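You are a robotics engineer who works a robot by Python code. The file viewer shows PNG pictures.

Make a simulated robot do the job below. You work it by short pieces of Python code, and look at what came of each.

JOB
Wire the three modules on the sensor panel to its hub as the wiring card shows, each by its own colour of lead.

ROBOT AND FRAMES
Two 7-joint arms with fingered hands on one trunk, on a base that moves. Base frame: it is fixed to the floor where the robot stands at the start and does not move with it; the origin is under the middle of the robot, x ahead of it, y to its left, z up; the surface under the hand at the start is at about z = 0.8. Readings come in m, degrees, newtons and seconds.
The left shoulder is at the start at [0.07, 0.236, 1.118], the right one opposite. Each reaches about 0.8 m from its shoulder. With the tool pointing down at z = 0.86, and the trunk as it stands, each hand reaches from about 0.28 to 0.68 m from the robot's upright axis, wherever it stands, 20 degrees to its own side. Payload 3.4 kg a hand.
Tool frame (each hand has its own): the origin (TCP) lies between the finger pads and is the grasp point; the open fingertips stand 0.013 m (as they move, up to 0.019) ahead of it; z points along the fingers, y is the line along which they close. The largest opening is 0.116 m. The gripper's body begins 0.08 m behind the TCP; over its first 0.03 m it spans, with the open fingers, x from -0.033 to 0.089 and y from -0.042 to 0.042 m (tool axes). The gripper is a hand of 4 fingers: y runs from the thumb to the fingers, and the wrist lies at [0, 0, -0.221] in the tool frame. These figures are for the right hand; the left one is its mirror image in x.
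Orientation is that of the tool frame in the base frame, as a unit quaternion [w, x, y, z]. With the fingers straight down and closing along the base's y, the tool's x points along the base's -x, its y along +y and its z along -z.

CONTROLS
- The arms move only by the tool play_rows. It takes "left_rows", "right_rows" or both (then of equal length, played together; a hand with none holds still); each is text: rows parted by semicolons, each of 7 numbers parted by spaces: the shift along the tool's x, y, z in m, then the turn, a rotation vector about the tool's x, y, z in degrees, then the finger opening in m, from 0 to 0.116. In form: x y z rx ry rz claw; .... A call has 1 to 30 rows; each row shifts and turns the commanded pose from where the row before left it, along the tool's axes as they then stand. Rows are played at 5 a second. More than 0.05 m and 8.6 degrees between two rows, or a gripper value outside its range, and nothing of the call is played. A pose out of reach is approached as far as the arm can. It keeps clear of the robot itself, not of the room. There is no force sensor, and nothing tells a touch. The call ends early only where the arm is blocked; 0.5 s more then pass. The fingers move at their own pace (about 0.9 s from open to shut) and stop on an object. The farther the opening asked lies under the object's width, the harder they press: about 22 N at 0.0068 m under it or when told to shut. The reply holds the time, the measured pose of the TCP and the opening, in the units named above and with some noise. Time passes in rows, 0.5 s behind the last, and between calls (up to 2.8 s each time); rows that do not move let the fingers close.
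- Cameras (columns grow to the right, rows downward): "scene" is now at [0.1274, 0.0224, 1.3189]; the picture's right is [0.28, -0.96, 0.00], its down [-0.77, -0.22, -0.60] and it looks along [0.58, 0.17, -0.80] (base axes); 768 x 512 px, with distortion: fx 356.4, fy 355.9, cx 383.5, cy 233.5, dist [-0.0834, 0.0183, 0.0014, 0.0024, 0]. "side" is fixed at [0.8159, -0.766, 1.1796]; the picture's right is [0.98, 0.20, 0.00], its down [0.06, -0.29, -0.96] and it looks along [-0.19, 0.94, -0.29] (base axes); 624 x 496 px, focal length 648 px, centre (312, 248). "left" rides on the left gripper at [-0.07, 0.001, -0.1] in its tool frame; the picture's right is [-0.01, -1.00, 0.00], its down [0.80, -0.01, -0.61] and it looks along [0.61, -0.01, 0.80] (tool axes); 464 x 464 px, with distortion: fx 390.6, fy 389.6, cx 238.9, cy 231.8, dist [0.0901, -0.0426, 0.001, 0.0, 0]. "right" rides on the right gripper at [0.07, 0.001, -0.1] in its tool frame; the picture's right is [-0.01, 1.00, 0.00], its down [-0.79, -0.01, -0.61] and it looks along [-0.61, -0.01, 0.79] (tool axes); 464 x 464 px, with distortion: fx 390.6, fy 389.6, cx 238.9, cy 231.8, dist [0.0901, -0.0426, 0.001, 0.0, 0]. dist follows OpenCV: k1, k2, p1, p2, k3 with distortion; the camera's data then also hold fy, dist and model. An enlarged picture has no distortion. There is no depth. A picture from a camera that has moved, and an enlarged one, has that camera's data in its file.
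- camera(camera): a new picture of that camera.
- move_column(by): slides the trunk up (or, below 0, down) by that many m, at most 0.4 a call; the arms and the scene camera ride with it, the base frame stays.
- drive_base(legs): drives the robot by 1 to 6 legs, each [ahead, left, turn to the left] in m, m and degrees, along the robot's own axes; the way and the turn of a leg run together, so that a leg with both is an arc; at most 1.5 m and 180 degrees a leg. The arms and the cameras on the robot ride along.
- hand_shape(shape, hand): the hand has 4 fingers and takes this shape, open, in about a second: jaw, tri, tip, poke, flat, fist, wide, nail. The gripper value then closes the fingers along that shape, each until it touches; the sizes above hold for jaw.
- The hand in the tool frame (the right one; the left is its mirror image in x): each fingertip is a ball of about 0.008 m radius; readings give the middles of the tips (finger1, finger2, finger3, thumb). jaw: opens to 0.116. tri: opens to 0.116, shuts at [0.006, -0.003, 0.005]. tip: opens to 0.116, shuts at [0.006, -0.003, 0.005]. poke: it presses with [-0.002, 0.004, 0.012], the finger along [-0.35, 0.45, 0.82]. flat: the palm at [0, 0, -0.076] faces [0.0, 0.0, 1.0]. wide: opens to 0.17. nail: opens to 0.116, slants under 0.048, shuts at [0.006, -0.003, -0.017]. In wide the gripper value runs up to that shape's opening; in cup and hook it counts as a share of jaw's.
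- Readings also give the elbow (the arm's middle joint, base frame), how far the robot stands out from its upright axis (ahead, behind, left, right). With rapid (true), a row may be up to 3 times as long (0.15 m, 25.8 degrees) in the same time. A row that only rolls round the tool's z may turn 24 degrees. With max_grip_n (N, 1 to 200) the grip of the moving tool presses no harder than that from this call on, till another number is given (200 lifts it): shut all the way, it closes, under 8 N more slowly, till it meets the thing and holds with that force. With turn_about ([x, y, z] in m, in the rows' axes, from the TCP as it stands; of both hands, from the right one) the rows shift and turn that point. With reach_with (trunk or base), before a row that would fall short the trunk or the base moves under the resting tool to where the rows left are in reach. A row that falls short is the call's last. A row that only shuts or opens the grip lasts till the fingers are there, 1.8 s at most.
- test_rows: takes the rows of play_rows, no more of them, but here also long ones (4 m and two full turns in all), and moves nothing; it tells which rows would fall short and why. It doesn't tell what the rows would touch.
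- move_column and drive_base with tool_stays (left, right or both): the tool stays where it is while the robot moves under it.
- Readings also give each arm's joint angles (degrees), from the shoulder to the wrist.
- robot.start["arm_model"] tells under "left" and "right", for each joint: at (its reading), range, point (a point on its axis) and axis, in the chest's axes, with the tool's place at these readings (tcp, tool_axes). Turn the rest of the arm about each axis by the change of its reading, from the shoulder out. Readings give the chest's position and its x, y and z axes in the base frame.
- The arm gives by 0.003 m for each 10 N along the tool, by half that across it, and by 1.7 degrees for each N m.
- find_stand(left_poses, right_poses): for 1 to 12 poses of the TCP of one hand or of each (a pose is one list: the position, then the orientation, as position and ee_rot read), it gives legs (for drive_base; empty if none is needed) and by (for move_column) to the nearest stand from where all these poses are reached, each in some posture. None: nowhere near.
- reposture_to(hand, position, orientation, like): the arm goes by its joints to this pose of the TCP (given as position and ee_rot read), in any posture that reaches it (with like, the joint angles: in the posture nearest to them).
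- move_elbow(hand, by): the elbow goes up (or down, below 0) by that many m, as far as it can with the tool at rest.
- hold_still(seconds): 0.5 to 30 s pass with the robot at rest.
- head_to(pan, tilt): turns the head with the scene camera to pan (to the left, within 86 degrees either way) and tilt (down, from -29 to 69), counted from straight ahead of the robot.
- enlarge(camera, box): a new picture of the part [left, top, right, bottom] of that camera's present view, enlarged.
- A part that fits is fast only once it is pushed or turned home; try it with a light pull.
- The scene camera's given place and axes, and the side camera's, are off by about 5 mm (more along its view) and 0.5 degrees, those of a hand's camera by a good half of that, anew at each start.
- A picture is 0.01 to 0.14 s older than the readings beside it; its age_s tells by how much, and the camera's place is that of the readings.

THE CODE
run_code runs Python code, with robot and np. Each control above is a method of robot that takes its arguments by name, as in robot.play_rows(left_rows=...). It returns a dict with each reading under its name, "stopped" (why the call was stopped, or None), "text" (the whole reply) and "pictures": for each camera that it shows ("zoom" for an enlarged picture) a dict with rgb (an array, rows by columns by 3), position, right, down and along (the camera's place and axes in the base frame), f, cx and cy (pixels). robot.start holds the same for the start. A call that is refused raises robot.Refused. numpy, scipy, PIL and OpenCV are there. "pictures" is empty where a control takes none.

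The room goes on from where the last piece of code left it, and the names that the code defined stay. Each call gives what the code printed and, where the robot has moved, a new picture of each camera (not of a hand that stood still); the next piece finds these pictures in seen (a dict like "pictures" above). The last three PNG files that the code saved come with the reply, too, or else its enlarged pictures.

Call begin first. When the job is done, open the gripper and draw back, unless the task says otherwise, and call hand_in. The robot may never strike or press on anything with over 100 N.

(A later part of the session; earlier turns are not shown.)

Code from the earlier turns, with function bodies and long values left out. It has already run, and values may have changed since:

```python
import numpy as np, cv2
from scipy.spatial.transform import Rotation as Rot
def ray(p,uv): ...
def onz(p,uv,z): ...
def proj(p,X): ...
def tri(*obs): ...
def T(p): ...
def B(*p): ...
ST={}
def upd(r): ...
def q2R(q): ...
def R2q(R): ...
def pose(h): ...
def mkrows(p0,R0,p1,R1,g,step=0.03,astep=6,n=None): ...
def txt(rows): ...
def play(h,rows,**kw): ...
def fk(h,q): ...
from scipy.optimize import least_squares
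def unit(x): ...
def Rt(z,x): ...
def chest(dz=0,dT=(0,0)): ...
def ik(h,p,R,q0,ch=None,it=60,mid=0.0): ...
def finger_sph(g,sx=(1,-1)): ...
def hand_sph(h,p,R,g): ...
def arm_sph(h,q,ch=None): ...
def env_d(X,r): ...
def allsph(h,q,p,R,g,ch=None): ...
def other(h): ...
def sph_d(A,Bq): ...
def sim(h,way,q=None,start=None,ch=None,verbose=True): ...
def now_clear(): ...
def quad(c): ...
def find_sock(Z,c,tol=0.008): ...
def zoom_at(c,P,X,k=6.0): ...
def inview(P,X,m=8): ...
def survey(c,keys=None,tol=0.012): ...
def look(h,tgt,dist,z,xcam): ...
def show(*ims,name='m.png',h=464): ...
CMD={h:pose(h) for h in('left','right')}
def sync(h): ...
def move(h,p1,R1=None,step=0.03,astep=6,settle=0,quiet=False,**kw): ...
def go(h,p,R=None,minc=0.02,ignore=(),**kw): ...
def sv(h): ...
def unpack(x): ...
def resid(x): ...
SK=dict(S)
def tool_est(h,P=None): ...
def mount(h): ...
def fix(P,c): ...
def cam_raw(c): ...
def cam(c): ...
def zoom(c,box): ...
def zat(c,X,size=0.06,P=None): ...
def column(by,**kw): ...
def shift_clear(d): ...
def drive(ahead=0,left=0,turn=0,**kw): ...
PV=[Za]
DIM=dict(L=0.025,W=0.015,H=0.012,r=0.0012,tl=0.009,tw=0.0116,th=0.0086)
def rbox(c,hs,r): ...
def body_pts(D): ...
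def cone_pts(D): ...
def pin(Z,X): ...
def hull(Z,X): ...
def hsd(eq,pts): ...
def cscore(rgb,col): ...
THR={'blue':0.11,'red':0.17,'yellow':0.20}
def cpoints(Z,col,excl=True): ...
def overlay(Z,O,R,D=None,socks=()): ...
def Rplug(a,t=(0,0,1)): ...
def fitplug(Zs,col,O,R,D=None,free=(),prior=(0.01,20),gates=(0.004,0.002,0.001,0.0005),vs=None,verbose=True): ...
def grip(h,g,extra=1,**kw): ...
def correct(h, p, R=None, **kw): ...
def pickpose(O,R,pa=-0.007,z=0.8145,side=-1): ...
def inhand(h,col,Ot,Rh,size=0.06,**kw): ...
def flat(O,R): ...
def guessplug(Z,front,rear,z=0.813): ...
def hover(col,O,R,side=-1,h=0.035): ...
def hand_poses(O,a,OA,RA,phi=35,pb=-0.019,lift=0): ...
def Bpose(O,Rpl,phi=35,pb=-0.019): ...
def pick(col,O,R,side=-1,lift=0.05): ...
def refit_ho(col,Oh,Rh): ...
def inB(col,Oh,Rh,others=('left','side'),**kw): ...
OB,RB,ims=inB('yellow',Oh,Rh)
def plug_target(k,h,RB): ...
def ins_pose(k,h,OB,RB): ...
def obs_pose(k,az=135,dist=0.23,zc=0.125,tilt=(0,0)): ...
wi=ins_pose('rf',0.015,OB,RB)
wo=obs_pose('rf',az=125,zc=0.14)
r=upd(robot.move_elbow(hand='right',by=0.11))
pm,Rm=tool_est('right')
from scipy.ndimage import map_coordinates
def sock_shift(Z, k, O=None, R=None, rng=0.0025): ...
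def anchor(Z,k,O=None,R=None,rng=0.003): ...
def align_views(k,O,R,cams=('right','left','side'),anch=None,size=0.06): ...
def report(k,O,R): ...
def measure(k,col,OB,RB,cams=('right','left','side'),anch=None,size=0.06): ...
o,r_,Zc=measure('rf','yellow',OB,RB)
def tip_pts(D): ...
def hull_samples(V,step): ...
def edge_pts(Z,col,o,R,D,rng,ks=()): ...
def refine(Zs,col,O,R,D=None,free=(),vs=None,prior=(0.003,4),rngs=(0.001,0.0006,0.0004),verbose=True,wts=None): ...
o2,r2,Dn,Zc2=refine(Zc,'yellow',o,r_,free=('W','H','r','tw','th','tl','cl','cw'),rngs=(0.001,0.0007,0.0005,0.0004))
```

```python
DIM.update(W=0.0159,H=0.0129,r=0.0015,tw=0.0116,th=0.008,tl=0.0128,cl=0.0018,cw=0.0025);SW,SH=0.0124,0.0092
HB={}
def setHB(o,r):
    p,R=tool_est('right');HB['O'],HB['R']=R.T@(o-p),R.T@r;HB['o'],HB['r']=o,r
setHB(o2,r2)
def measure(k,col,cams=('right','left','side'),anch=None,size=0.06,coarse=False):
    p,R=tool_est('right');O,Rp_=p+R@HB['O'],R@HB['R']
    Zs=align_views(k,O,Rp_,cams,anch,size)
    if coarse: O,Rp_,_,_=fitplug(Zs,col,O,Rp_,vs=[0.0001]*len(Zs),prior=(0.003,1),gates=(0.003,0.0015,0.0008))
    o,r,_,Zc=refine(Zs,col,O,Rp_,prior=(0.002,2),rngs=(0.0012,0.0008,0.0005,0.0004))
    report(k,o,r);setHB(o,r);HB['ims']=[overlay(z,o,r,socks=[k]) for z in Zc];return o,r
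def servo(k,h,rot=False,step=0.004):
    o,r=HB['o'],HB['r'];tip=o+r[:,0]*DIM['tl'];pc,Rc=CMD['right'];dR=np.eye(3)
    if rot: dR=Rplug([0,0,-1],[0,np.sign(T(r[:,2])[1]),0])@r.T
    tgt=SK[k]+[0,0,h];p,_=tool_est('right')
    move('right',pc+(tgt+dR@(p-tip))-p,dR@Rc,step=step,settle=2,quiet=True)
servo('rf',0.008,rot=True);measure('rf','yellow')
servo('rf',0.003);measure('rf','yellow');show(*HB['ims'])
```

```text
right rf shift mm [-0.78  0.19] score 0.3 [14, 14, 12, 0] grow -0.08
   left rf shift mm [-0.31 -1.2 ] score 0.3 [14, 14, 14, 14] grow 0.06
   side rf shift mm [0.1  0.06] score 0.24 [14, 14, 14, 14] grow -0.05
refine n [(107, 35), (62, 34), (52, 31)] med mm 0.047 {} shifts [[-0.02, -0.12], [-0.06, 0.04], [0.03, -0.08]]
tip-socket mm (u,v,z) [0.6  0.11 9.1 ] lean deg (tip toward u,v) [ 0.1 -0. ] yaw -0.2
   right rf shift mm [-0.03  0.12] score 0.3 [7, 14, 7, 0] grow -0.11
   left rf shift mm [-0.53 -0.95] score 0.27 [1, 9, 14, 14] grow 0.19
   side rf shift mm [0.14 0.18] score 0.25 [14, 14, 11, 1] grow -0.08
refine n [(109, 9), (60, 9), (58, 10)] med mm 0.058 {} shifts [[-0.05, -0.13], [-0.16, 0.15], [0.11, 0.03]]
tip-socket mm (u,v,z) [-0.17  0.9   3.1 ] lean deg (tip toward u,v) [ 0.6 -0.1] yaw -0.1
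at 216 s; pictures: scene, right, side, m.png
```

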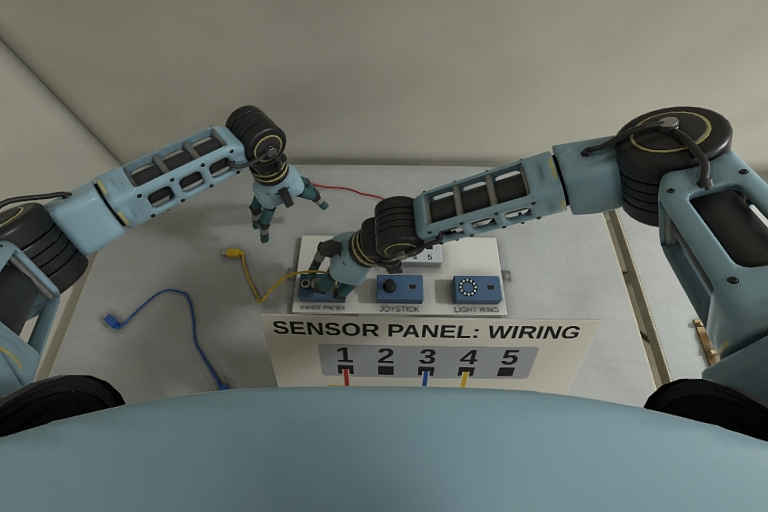

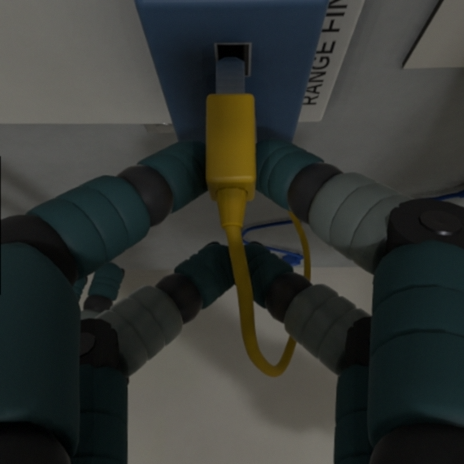

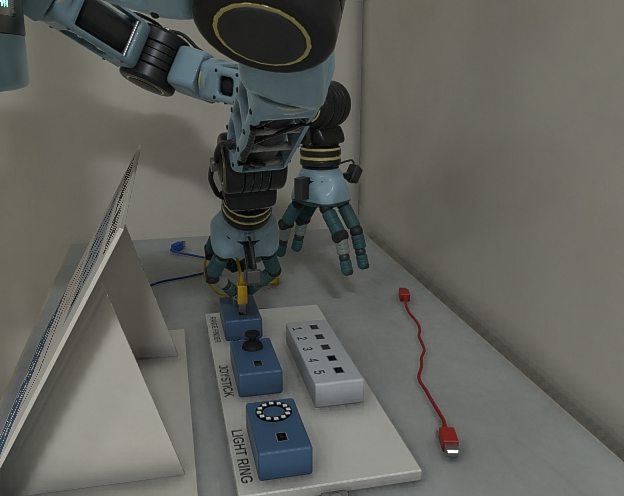

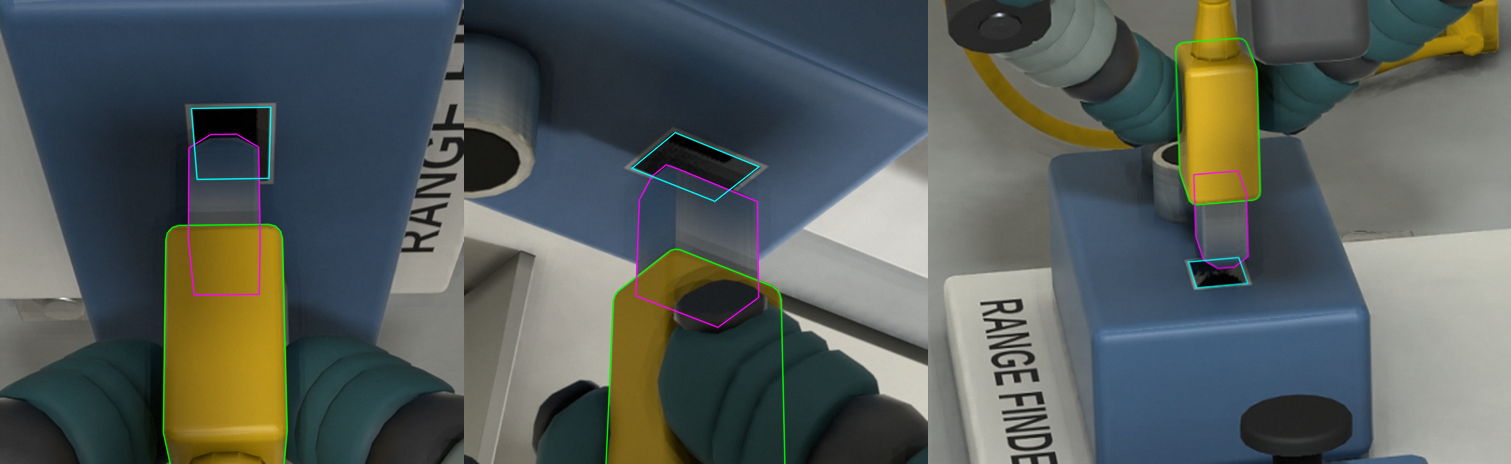

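```python
now_clear()
servo('rf',0.0008,step=0.002);measure('rf','yellow')
servo('rf',-0.003,step=0.002);measure('rf','yellow');show(*HB['ims']);print(HB['O'],HB['R'][:,0])
```

```text
left {'back': 0.128, 'lwall': 0.248, 'card': 0.143, 'table': 0.073, 'panel': 0.046}
right {'back': 0.288, 'lwall': 0.559, 'card': 0.066, 'table': 0.066, 'panel': 0.024}
between 0.079
   right rf shift mm [-0.16  0.37] score 0.3 [14, 4, 0, 0] grow 0.00
   left rf shift mm [-0.61 -0.97] score 0.29 [0, 1, 14, 5] grow 0.19
   side rf shift mm [0.16 0.15] score 0.3 [14, 4, 1, 1] grow -0.08
refine n [(109, 9), (62, 4), (62, 7)] med mm 0.057 {} shifts [[-0.11, -0.09], [-0.18, 0.18], [0.08, 0.1]]
tip-socket mm (u,v,z) [ 0.39  0.63 -0.25] lean deg (tip toward u,v) [ 0.6 -0.2] yaw -0.1
   right rf shift mm [-0.49 -1.05] score 0.3 [0, 0, 1, 0] grow -0.00
code41:19: RuntimeWarning: Mean of empty slice.
  o,i=samp(X+N*1.8),samp(X-N*1.8);sc=(np.clip((o-i)/(o+i+10),-0.3,0.3)).mean(1);s0=G[sc.argmax()]
numpy/_core/_methods.py:136: RuntimeWarning: invalid value encountered in divide
  ret = um.true_divide(
   left rf shift mm [-3. -3.] score nan [0, 0, 0, 0] grow 0.00
   side rf shift mm [-3. -3.] score nan [0, 0, 0, 0] grow 0.00
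refine n [(108, 5), (17, 7), (8, 4)] med mm 0.046 {} shifts [[-0.06, -0.03], [-0.02, 0.05], [-0.03, 0.01]]
tip-socket mm (u,v,z) [-0.91  0.2  -1.43] lean deg (tip toward u,v) [0.2 1.2] yaw -1.0
[ 0.0305 -0.      0.0135] [ 0.597  -0.0248  0.8018]
at 218 s; pictures: scene, right, side, m.png
```

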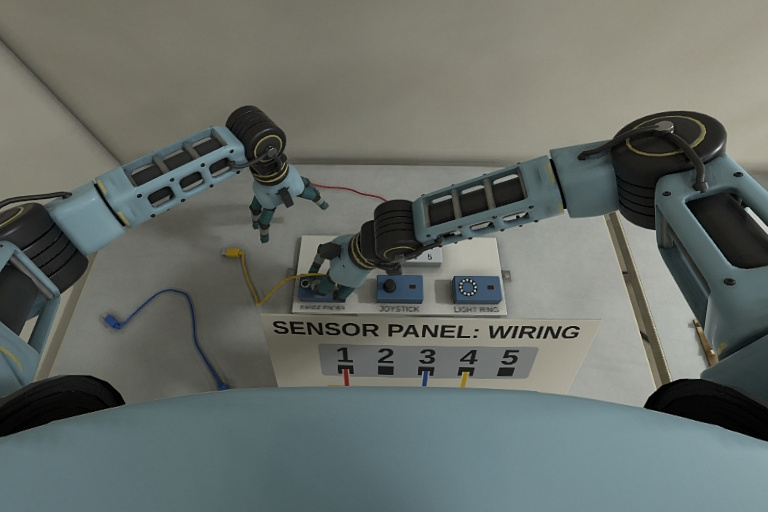

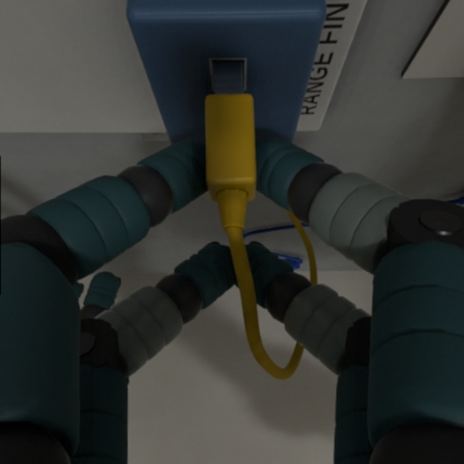

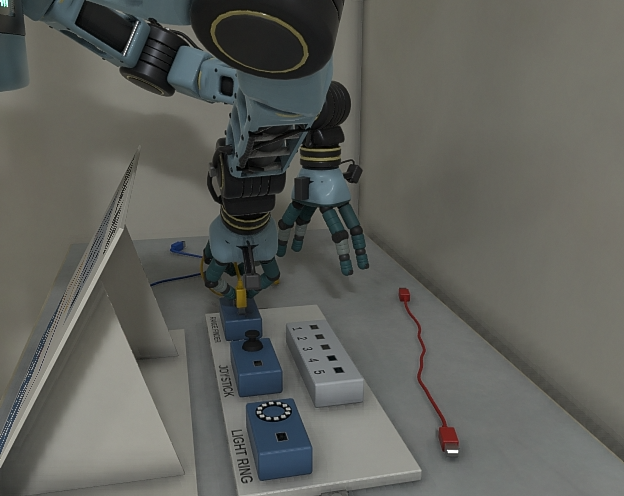

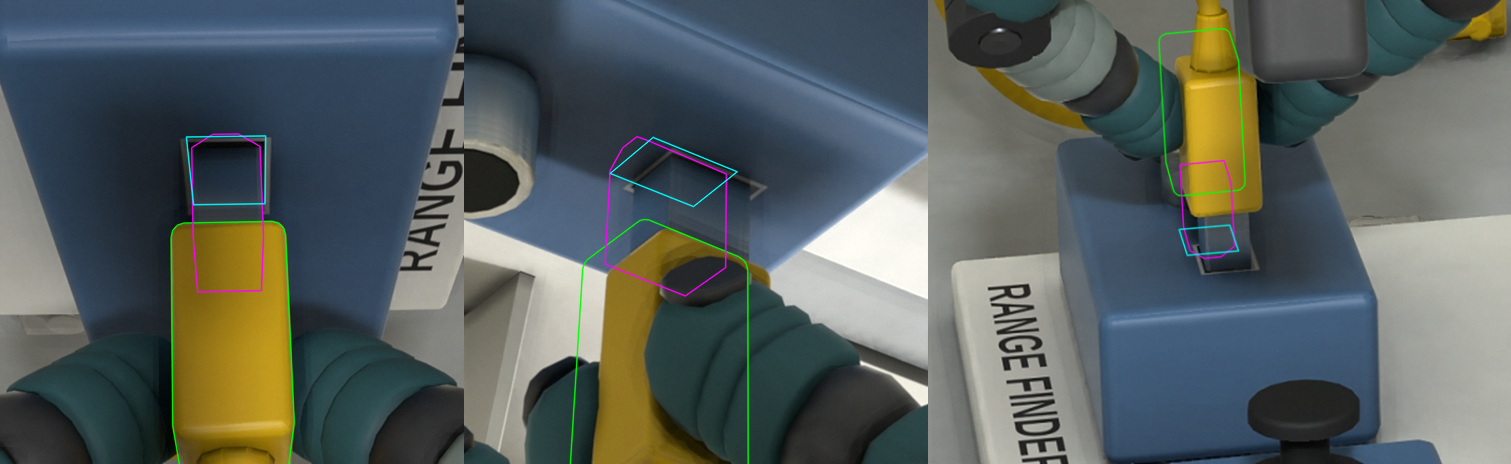

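```python
ANC={'left':np.array([-0.0005,-0.001]),'side':np.array([0.00012,0.0001])}
def anchor(Z,k,O=None,R=None,rng=0.003):
    s,sc,n,gro=sock_shift(Z,k,O,R,rng);print('  ',Z['cam'],k,'shift mm',(s*1000).round(2),'score',sc,n)
    if min(n)>=7:ANC[Z['cam']]=s
    return dict(Z,position=Z['position']-Z['right']*s[0]-Z['down']*s[1])
def measure_in(k,col,cams=('right','left','side'),size=0.06,upd_hb=False):
    p,R=tool_est('right');O,Rp_=p+R@HB['O'],R@HB['R'];Zs=[]
    for c in cams:
        Z=zat(c,O,size);s=ANC.get(c,np.zeros(2)) if c!='right' else np.zeros(2);Zs.append(dict(Z,position=Z['position']-Z['right']*s[0]-Z['down']*s[1]))
    vs=[{'right':0.0008,'left':0.0003,'side':0.0001,'scene':0.001}[c] for c in cams];D=dict(DIM,tl=0.0022,cl=0.0001,cw=0.0001)
    o,r,_,_=fitplug(Zs,col,O,Rp_,vs=vs,prior=(0.003,1.5),gates=(0.003,0.0015,0.0008),verbose=False)
    o,r,_,Zc=refine(Zs,col,o,r,D=D,vs=vs,prior=(0.002,2),rngs=(0.0008,0.0005,0.0004))
    report(k,o,r);print('  slip in hand mm',(T(o-O)*1000).round(1),'cmd-meas mm',(T(CMD['right'][0]-p)*1000).round(1))
    HB['o'],HB['r']=o,r;HB['ims']=[overlay(z,o,r,socks=[k]) for z in Zc];return o,r
HB['O'],HB['R']=np.array([0.0318,0,0.0152]),HB['R']
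o,r_=measure_in('rf','yellow');setHB(o,r_);print(HB['O']);show(*HB['ims'])
```

```text
refine n [(117, 2), (79, 18), (62, 2)] med mm 0.036 {} shifts [[0.37, 0.24], [-0.12, 0.24], [0.03, 0.03]]
tip-socket mm (u,v,z) [-0.45  0.   -2.25] lean deg (tip toward u,v) [1. 1.] yaw 0.3
  slip in hand mm [ 0.3 -0.1  1.3] cmd-meas mm [-0.2 -0.9  1.2]
[0.0312 0.0001 0.014 ]
at 218 s; pictures: m.png
```

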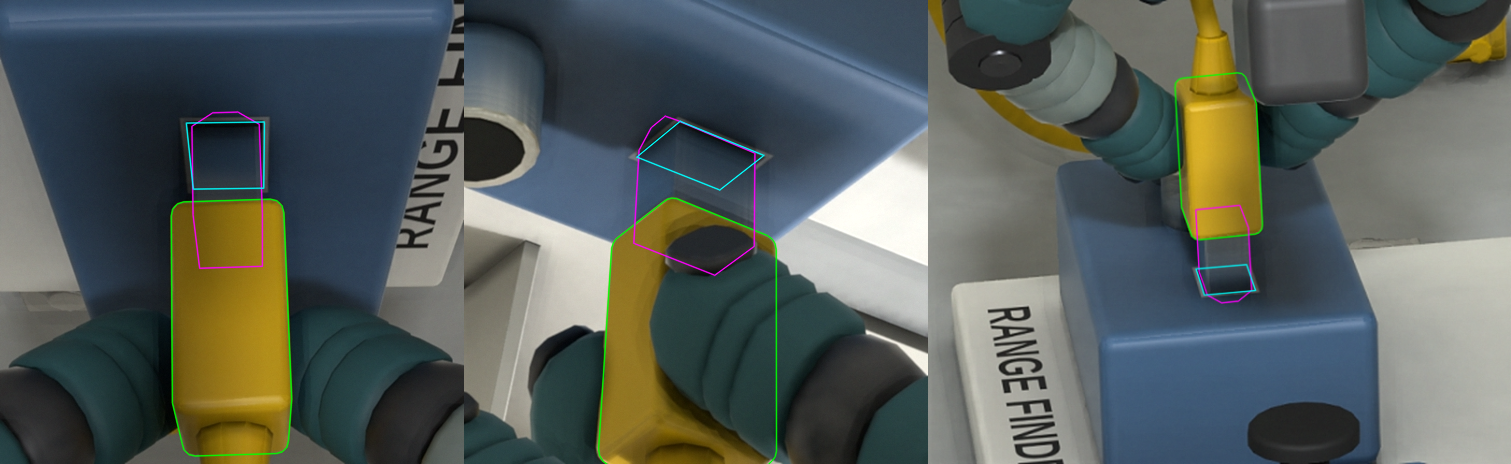

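```python
def down(d,du=0,dv=0,step=0.002): move('right',CMD['right'][0]+B(du,dv,-d),step=step,settle=2,quiet=True)
down(0.004,du=0.0003);measure_in('rf','yellow');a=HB['ims'][1]
down(0.004);measure_in('rf','yellow');show(a,*HB['ims'][1:])
```

```text
refine n [(112, 0), (78, 13), (63, 1)] med mm 0.042 {} shifts [[-0.25, 0.09], [-0.11, 0.43], [0.02, 0.05]]
tip-socket mm (u,v,z) [ 0.38 -0.11 -5.48] lean deg (tip toward u,v) [2.9 0.2] yaw 0.6
  slip in hand mm [0.4 0.4 0.1] cmd-meas mm [ 0.1 -0.6  0.5]
refine n [(112, 0), (78, 6), (59, 2)] med mm 0.057 {} shifts [[0.78, -0.68], [-0.13, 0.33], [0.03, 0.04]]
tip-socket mm (u,v,z) [ 0.17 -0.05 -7.4 ] lean deg (tip toward u,v) [2.8 0.3] yaw 0.6
  slip in hand mm [ 0.8 -0.7 -0.1] cmd-meas mm [ 0.8 -1.7 -1.8]
at 221 s; pictures: scene, right, side, m.png
```

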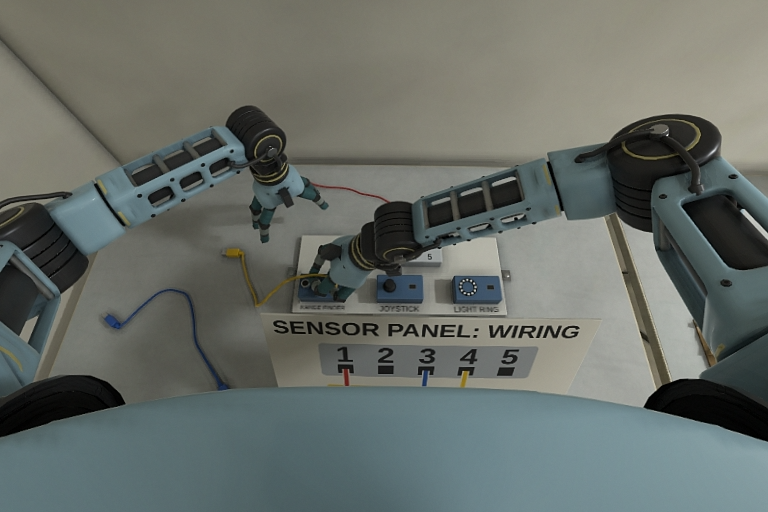

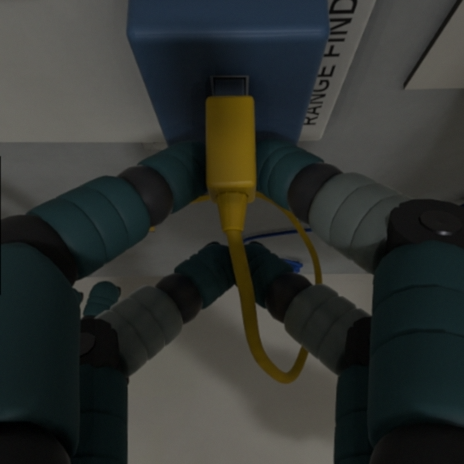

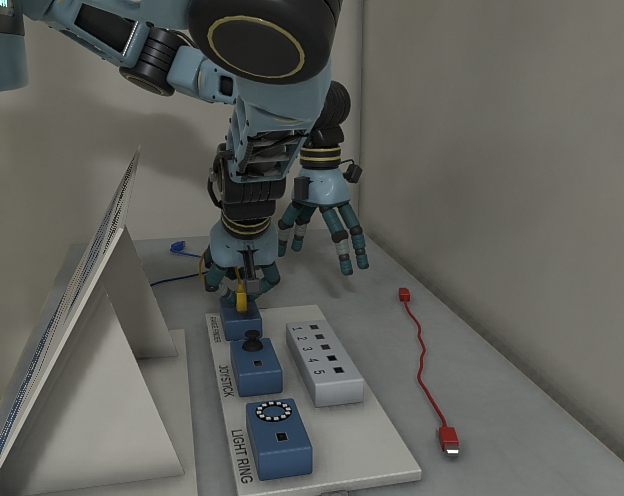

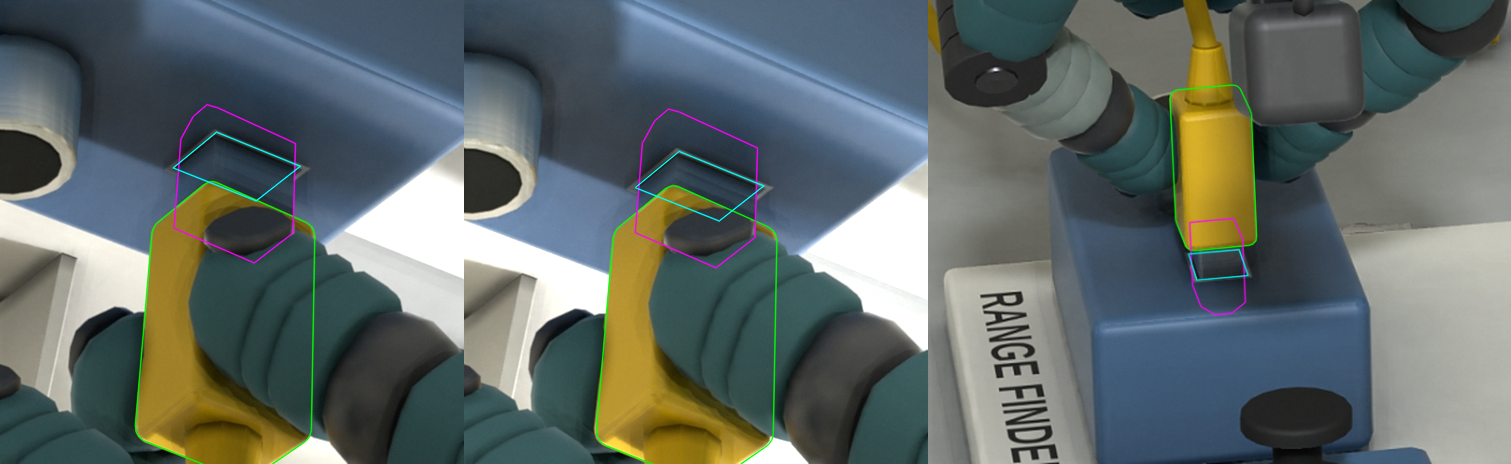

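```python
down(0.0,du=0.001,dv=0.0005);measure_in('rf','yellow')
down(0.003);measure_in('rf','yellow');show(*HB['ims']);print(ST['right_fingertips'])
```

```text
refine n [(112, 0), (73, 5), (57, 1)] med mm 0.037 {} shifts [[0.44, 0.04], [-0.23, 0.26], [0.03, 0.05]]
tip-socket mm (u,v,z) [ 0.11 -0.13 -7.56] lean deg (tip toward u,v) [2.  0.1] yaw 0.8
  slip in hand mm [ 0.3 -0.3  0.4] cmd-meas mm [ 1.1 -0.8 -1.1]
refine n [(113, 0), (80, 0), (59, 3)] med mm 0.033 {} shifts [[-0.35, -1.09], [-0.14, -0.04], [-0.01, 0.0]]
tip-socket mm (u,v,z) [-0.14 -0.   -8.55] lean deg (tip toward u,v) [2.8 0.4] yaw 0.8
  slip in hand mm [1.3 0.5 0.1] cmd-meas mm [ 2.5 -0.  -3.4]
[[0.0194, 0.0111, 0.0039], [-0.0187, 0.0046, 0.0012], [-0.0184, -0.005, 0.0017], [0.018, -0.0111, 0.0029]]
at 222 s; pictures: scene, side, m.png
```

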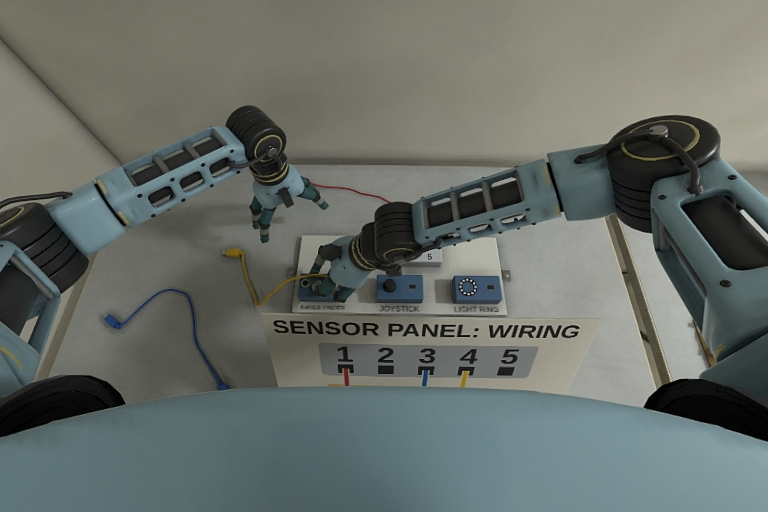

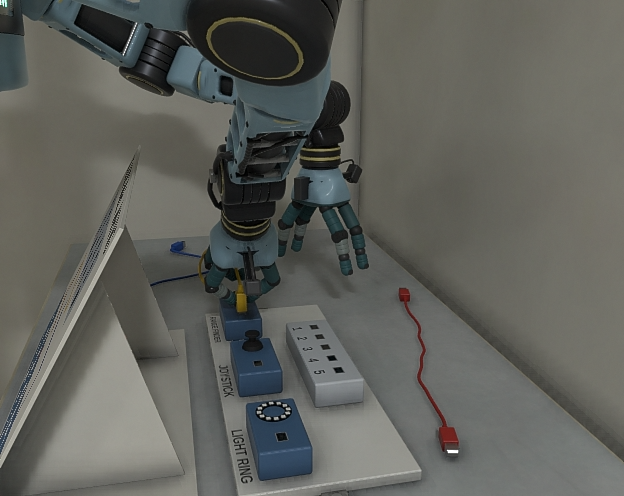

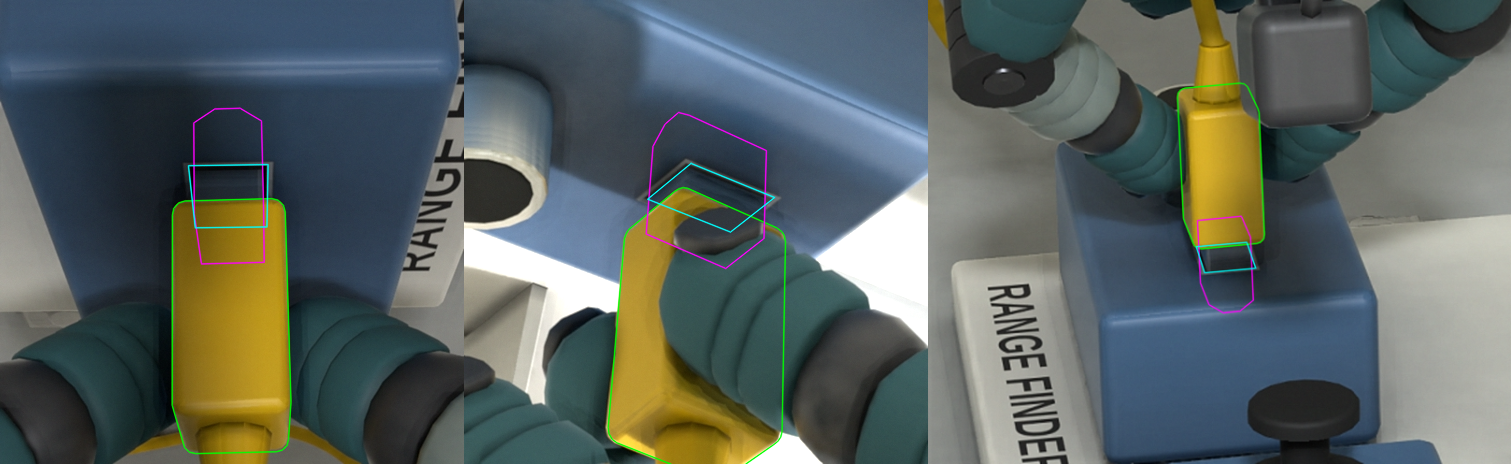

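```python
def defl():
    p,R=tool_est('right');print('  defl mm',(T(p-CMD['right'][0])*1000).round(1),'deg',T(np.degrees(Rot.from_matrix(R@CMD['right'][1].T).as_rotvec())).round(2))
defl()
down(0.0025,du=0.002);measure_in('rf','yellow');defl();a=HB['ims'][2]
down(0.002,du=0.001);measure_in('rf','yellow');defl();show(a,*HB['ims'][1:])
```

```text
defl mm [-2.5  0.   3.4] deg [ 0.09 -0.33  0.04]
refine n [(114, 0), (78, 15), (55, 1)] med mm 0.038 {} shifts [[0.44, -0.15], [0.11, 0.0], [-0.01, 0.01]]
tip-socket mm (u,v,z) [ -0.17  -0.14 -12.27] lean deg (tip toward u,v) [-1.9 -0.2] yaw 1.4
  slip in hand mm [-1.  -0.2  0.2] cmd-meas mm [ 1.2 -0.7 -2.1]
  defl mm [-1.2  0.7  2.1] deg [ 0.05 -0.22  0.12]
refine n [(117, 2), (75, 12), (52, 2)] med mm 0.035 {} shifts [[0.08, -0.17], [0.35, -0.23], [-0.04, -0.02]]
tip-socket mm (u,v,z) [ -0.1   -0.17 -12.95] lean deg (tip toward u,v) [-1.7 -0.3] yaw 1.2
  slip in hand mm [-1.   0.1  0.7] cmd-meas mm [ 2.1 -0.4 -3. ]
  defl mm [-2.1  0.4  3. ] deg [ 0.14 -0.19  0.02]
at 224 s; pictures: scene, right, side, m.png
```

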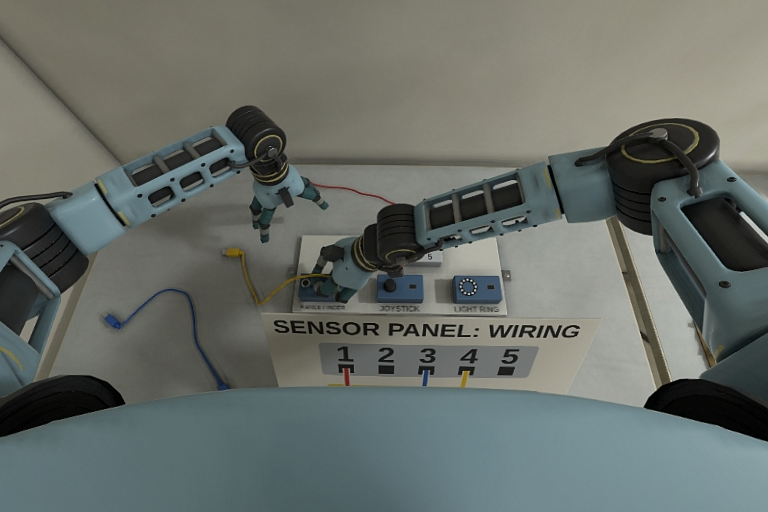

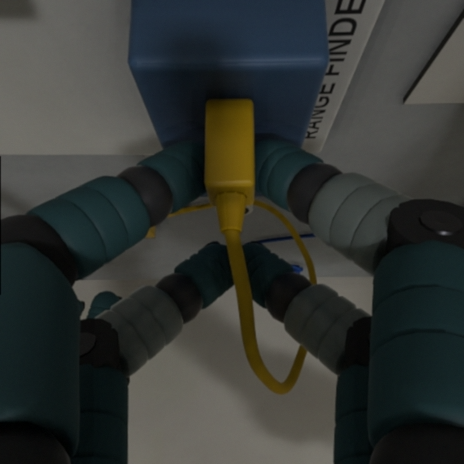

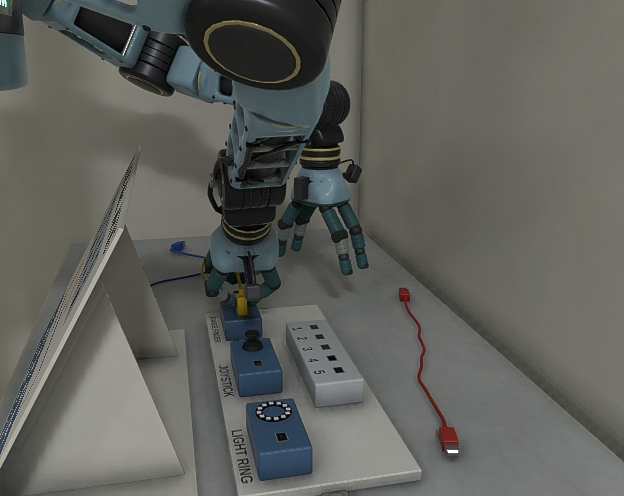

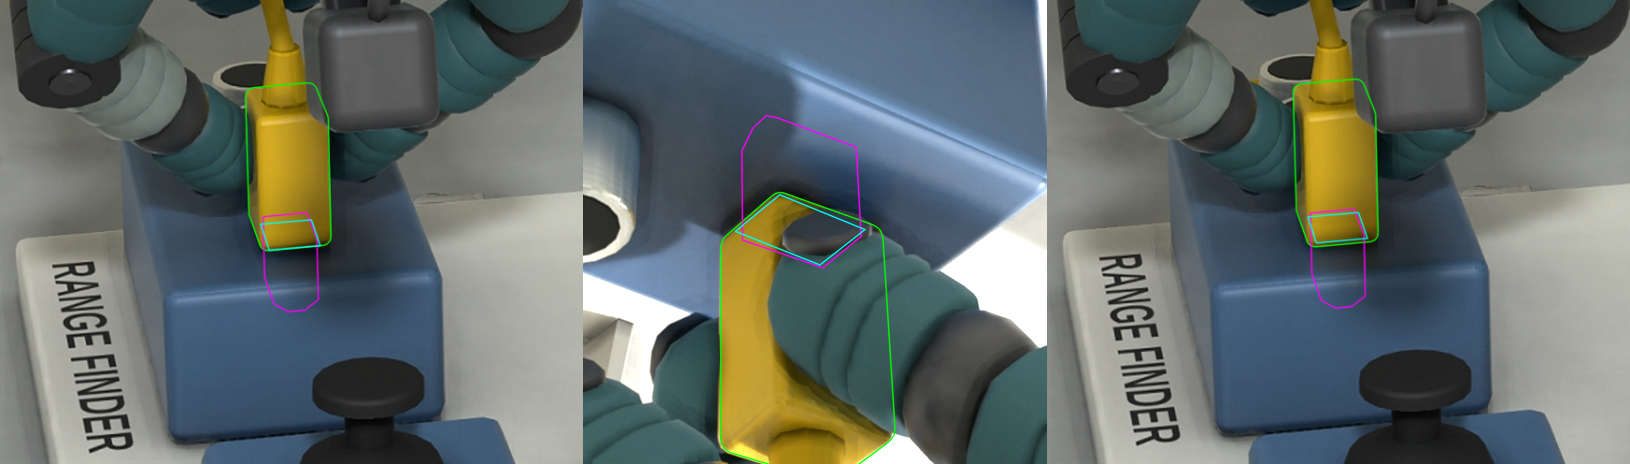

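```python
down(0.0015);measure_in('rf','yellow')
down(-0.0055,du=-0.003);measure_in('rf','yellow')
down(-0.0018,du=-0.0006);measure_in('rf','yellow');a=HB['ims'][2]
down(0.006,du=0.003);measure_in('rf','yellow');show(a,HB['ims'][2])
```

```text
refine n [(116, 2), (74, 10), (51, 2)] med mm 0.036 {} shifts [[0.08, -0.2], [0.31, -0.24], [-0.04, -0.02]]
tip-socket mm (u,v,z) [ -0.05  -0.16 -13.02] lean deg (tip toward u,v) [-1.4 -0.3] yaw 1.1
  slip in hand mm [-0.9  0.1  0.7] cmd-meas mm [ 2.2 -0.4 -4.4]
refine n [(115, 1), (78, 11), (53, 1)] med mm 0.035 {} shifts [[0.68, 0.23], [0.4, -0.23], [-0.03, -0.02]]
tip-socket mm (u,v,z) [  0.18  -0.15 -13.06] lean deg (tip toward u,v) [-0.5 -0.3] yaw 1.1
  slip in hand mm [-0.5 -0.4  0.4] cmd-meas mm [-0.4 -0.9  0.9]
refine n [(116, 2), (82, 13), (53, 2)] med mm 0.034 {} shifts [[0.66, 0.23], [0.43, -0.18], [-0.03, -0.01]]
tip-socket mm (u,v,z) [  0.18  -0.12 -13.04] lean deg (tip toward u,v) [-0.6 -0.2] yaw 1.0
  slip in hand mm [-0.5 -0.4  0.1] cmd-meas mm [-1.  -1.   2.4]
refine n [(114, 1), (73, 9), (53, 1)] med mm 0.034 {} shifts [[-0.32, -0.39], [0.22, -0.32], [-0.04, -0.03]]
tip-socket mm (u,v,z) [ -0.03  -0.15 -13.18] lean deg (tip toward u,v) [-0.7 -0.5] yaw 0.8
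  slip in hand mm [-0.2  0.4  0.9] cmd-meas mm [ 2.4 -0.2 -2.8]
at 231 s; pictures: scene, side, m.png
```

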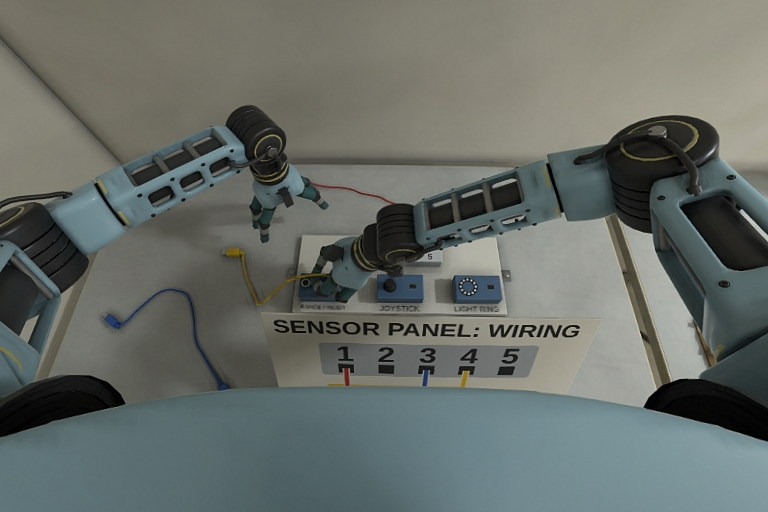

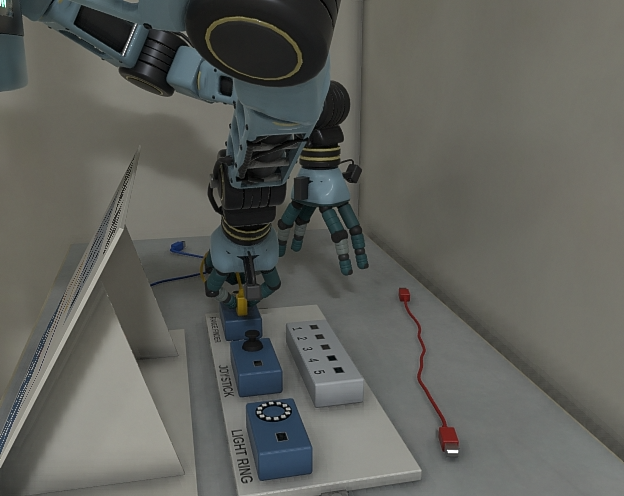

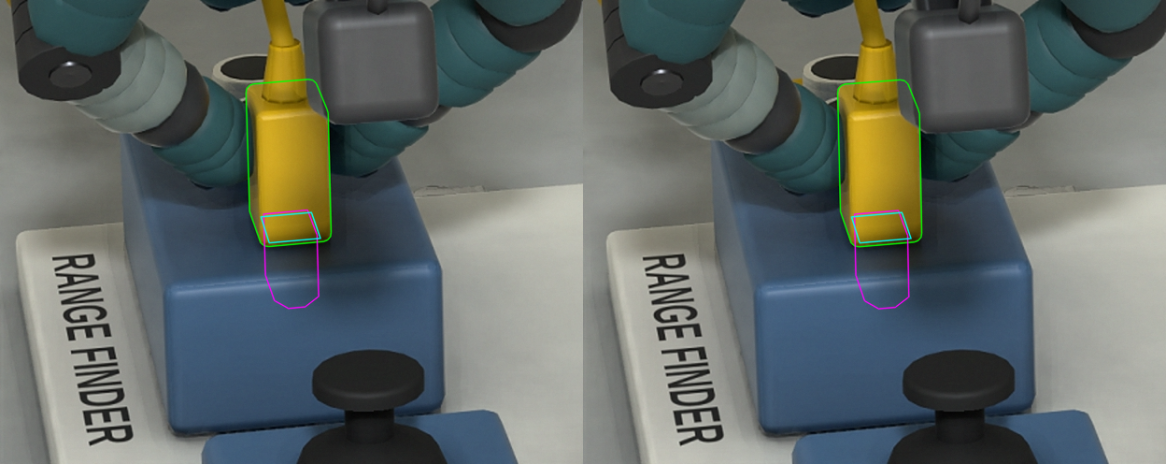

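```python
def release():
    down(-0.003,du=-0.002);grip('right',0.04,extra=2)
    pc,Rc=CMD['right'];move('right',pc-Rc[:,2]*0.03,step=0.008);move('right',pc-Rc[:,2]*0.11,step=0.015)
release()
go('left',CMD['left'][0]+B(-0.02,0,0.13))
go('right',B(0.5,0.58,1.08))
Z=zat('side',SK['rf']+[0,0,0.03],0.2);Z2=zat('scene',B(0.07,0.56,0.82),0.3);show(Z,Z2)
```

```text
right width 0.0391 [[0.0195, 0.0283, 0.0039], [-0.019, 0.0275, 0.0055], [-0.019, -0.0279, 0.0052], [0.0181, -0.0283, 0.0051]]
right at [0.2242 0.5204 0.8949] err mm [-1.7  3.1 -0.9] deg [ 0.04 -0.36 -0.11] q [  79   18 -120  102 -111   24   93] el [0.62 0.5  1.23]
right at [0.2733 0.5194 0.9572] err mm [-0.6  1.5 -2.6] deg [-0.12 -0.33 -0.06] q [  89   30 -121  116 -104   26   88] el [0.67 0.49 1.28]
left at [0.1104 0.6485 1.0182] err mm [-3.   1.1  0.6] deg [ 0.35 -0.08 -0.07] q [  62   47  -66  101 -108   96   -6] el [-0.1   0.42  1.21]
right at [0.5013 0.58   1.0754] err mm [ 1.3  0.  -4.6] deg [ 0.07 -0.34 -0.02] q [ 100   75 -110  117  -60   58   30] el [0.81 0.34 1.31]
at 241 s; pictures: scene, right, left, side, m.png
```

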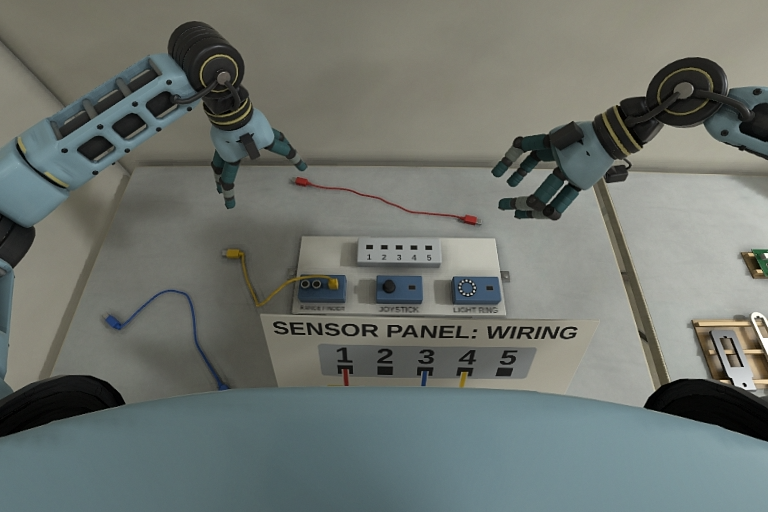

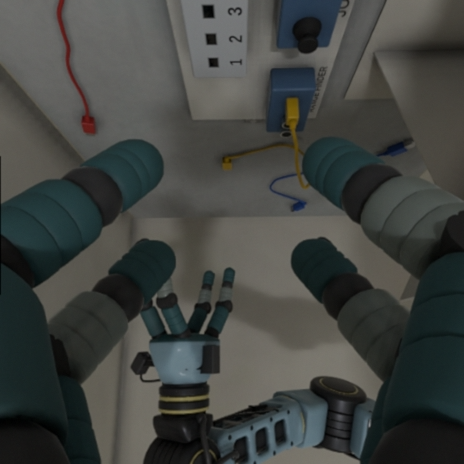

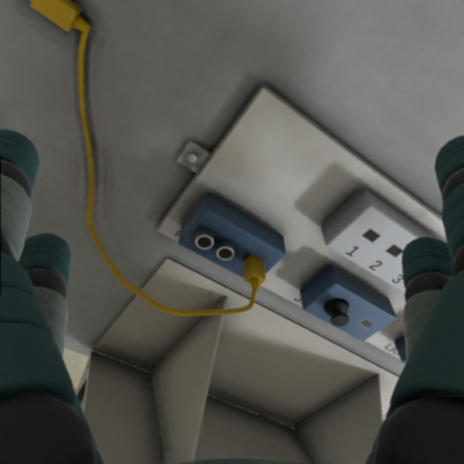

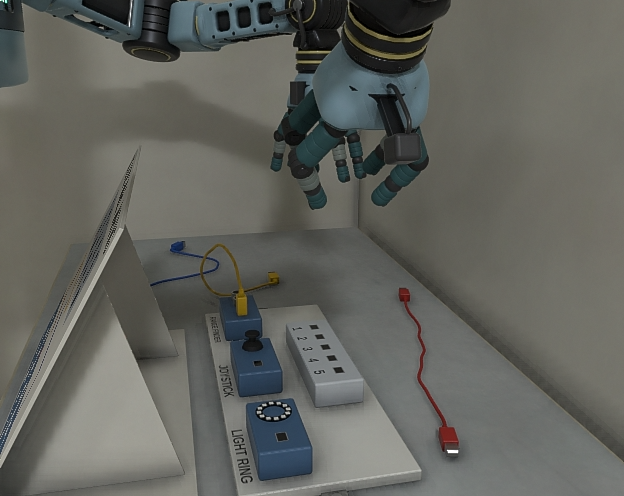

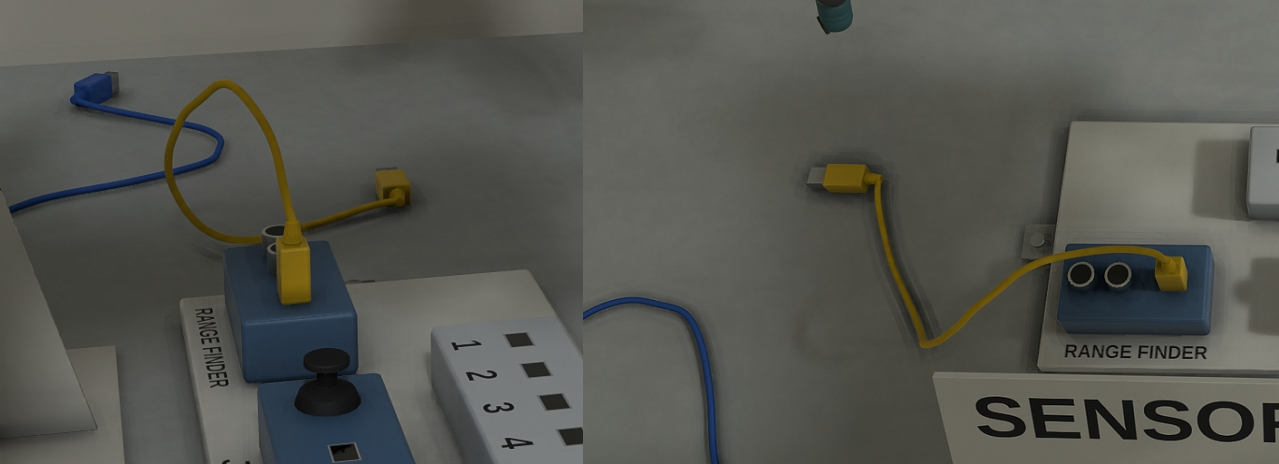

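```python
grip('left',0.032)
go('left',B(0.12,0.62,1.08),Rt([0,0,-1],[1,-0.3,0]))
r=upd(robot.move_elbow(hand='left',by=0.08));print(T(ST['left_elbow']))
go('right',B(0.56,0.56,1.14))
drive(0.045,-0.13)
column(-0.04)
now_clear()
Zy=zat('scene',B(0.505,0.70,0.807),0.12)
```

```text
left width 0.0319 [[-0.019, 0.0242, 0.005], [0.0188, 0.0237, 0.0041], [0.0189, -0.0222, 0.0054], [-0.0186, -0.0237, 0.0049]]
left at [0.1195 0.62   1.0802] err mm [-0.5  0.   0.2] deg [ 0.35 -0.22  0.  ] q [  64   48  -60  109 -103  105   38] el [-0.11  0.42  1.23]
[-0.1179  0.4208  1.3083]
right at [0.5618 0.5598 1.1381] err mm [ 1.8 -0.2 -1.9] deg [ 0.02 -0.07 -0.07] q [ 110   86 -108  118  -55   74   27] el [0.83 0.29 1.31]
base None [0.4477 0.2183 1.2989] [0.3812, -0.3207, 24.7]
col None [0.4484 0.2175 1.2604]
left {'back': 0.13, 'lwall': 0.33, 'card': 0.147, 'table': 0.229, 'panel': 0.187}
right {'back': 0.194, 'lwall': 1.003, 'card': 0.185, 'table': 0.274, 'panel': 0.281}
between 0.352
at 252 s; pictures: scene, right, left, side, 621_zoom.png
```

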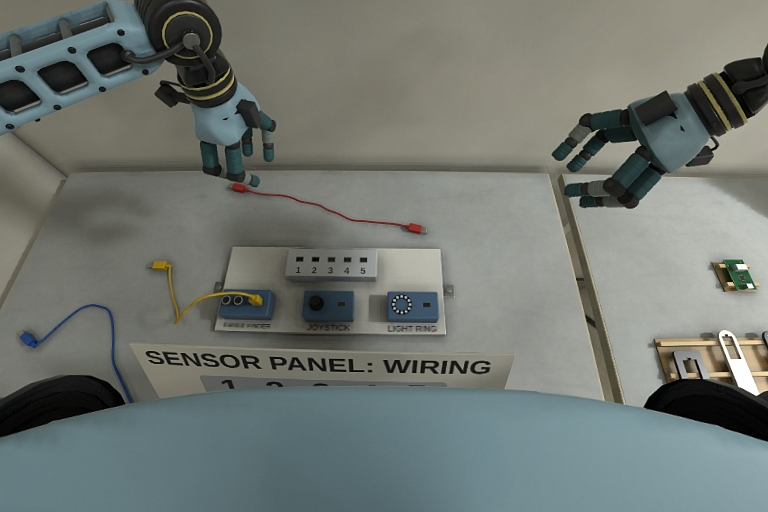

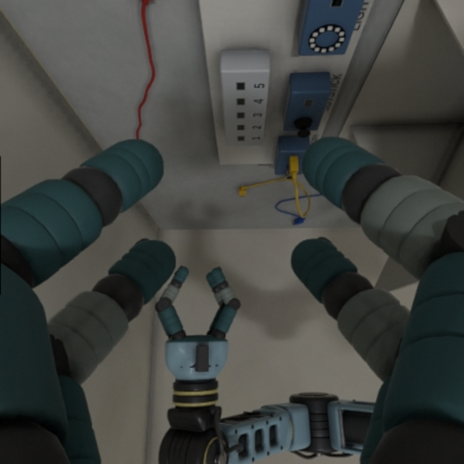

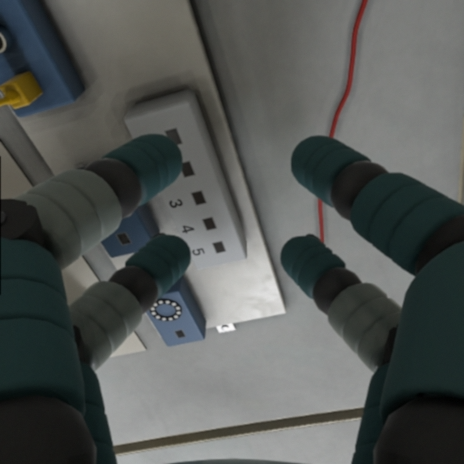

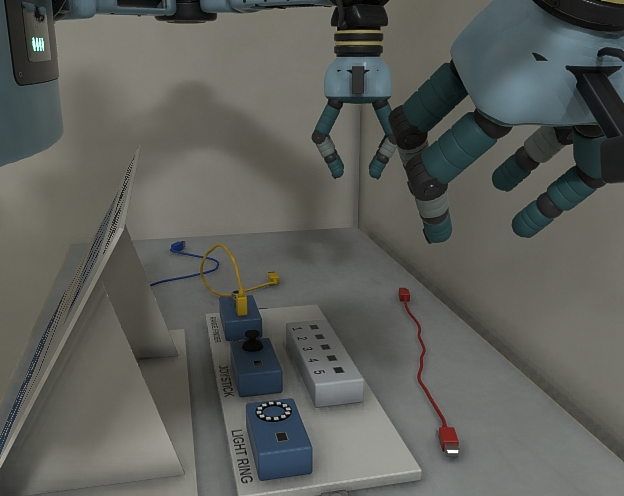

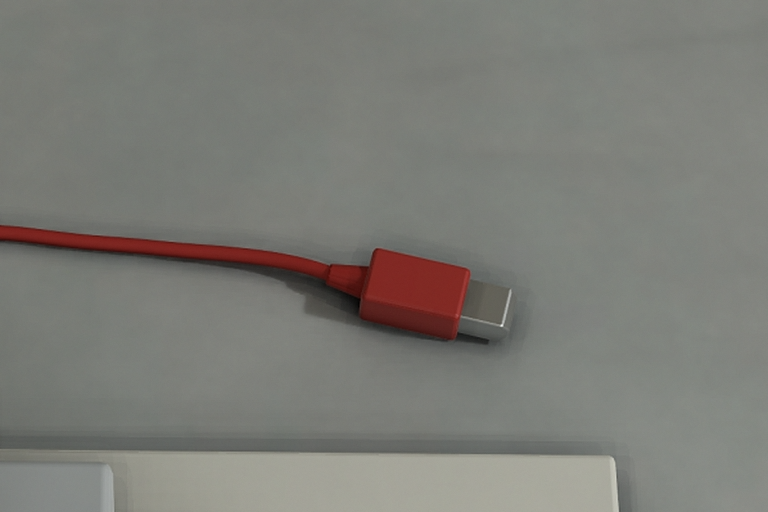

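```python
Op,Rp=guessplug(Zy,(465,295),(368,275))
Zs=zat('side',Op,0.08)
Op,Rp,_,Zc=fitplug([Zy,Zs],'red',Op,Rp,vs=[0.0015,0.001]);print(T(Op),T(Rp[:,0]),T(Rp[:,2]))
im0=[overlay(z,Op,Rp) for z in Zc]
go('right',B(0.76,0.60,1.16),Rt([-0.2,0.1,-1],[1,0,0]))
pg,Rg=pickpose(*flat(Op,Rp))
sim('left',[(pg+[0,0,0.15],Rg),(pg,Rg)])
go('left',pg+[0,0,0.15],Rg)
(Op,Rp),im=hover('red',*flat(Op,Rp));show(*im0,im);now_clear();print(T(ST['chest position']))
```

```text
fit n [113, 167] rms mm 0.101 {} shifts mm [[-1.8, -0.3], [0.1, 0.2]]
[0.5228 0.6865 0.8061] [ 0.9659 -0.2586  0.0148] [-0.0193 -0.015   0.9997]
right at [0.762  0.5981 1.1605] err mm [ 2.  -1.9  0.5] deg [-0.01 -0.17 -0.34] q [118  86 -95 122 -71  96  38] el [0.95 0.33 1.28]
sim left err 0.0001 q [  67.  -14. -104.   41. -100.   68.   45.] {'back': 0.115, 'lwall': 0.343, 'card': 0.068, 'table': 0.001, 'panel': -0.004, 'other': 0.162}
left at [0.5326 0.6818 0.9619] err mm [-1.8 -1.6 -2.6] deg [-0.2   0.16  0.08] q [ 83  -4 -95  67 -95  83  56] el [0.26 0.55 1.22]
left at [0.5336 0.684  0.8467] err mm [-0.8  0.7 -2.8] deg [-0.1   0.21 -0.  ] q [  71  -10 -102   51 -100   72   49] el [0.28 0.53 1.17]
fit n [262] rms mm 0.098 {} shifts mm [[0.0, -0.0]]
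plug [0.5246 0.6857 0.8053] a [ 0.9677 -0.2482 -0.0443] t [ 0.0383 -0.0289  0.9988]
left {'back': 0.114, 'lwall': 0.533, 'card': 0.084, 'table': 0.034, 'panel': 0.011}
right {'back': 0.207, 'lwall': 1.005, 'card': 0.19, 'table': 0.341, 'panel': 0.365}
between 0.181
[0.4498 0.2187 1.2604]
at 258 s; pictures: scene, right, left, side, m.png
```

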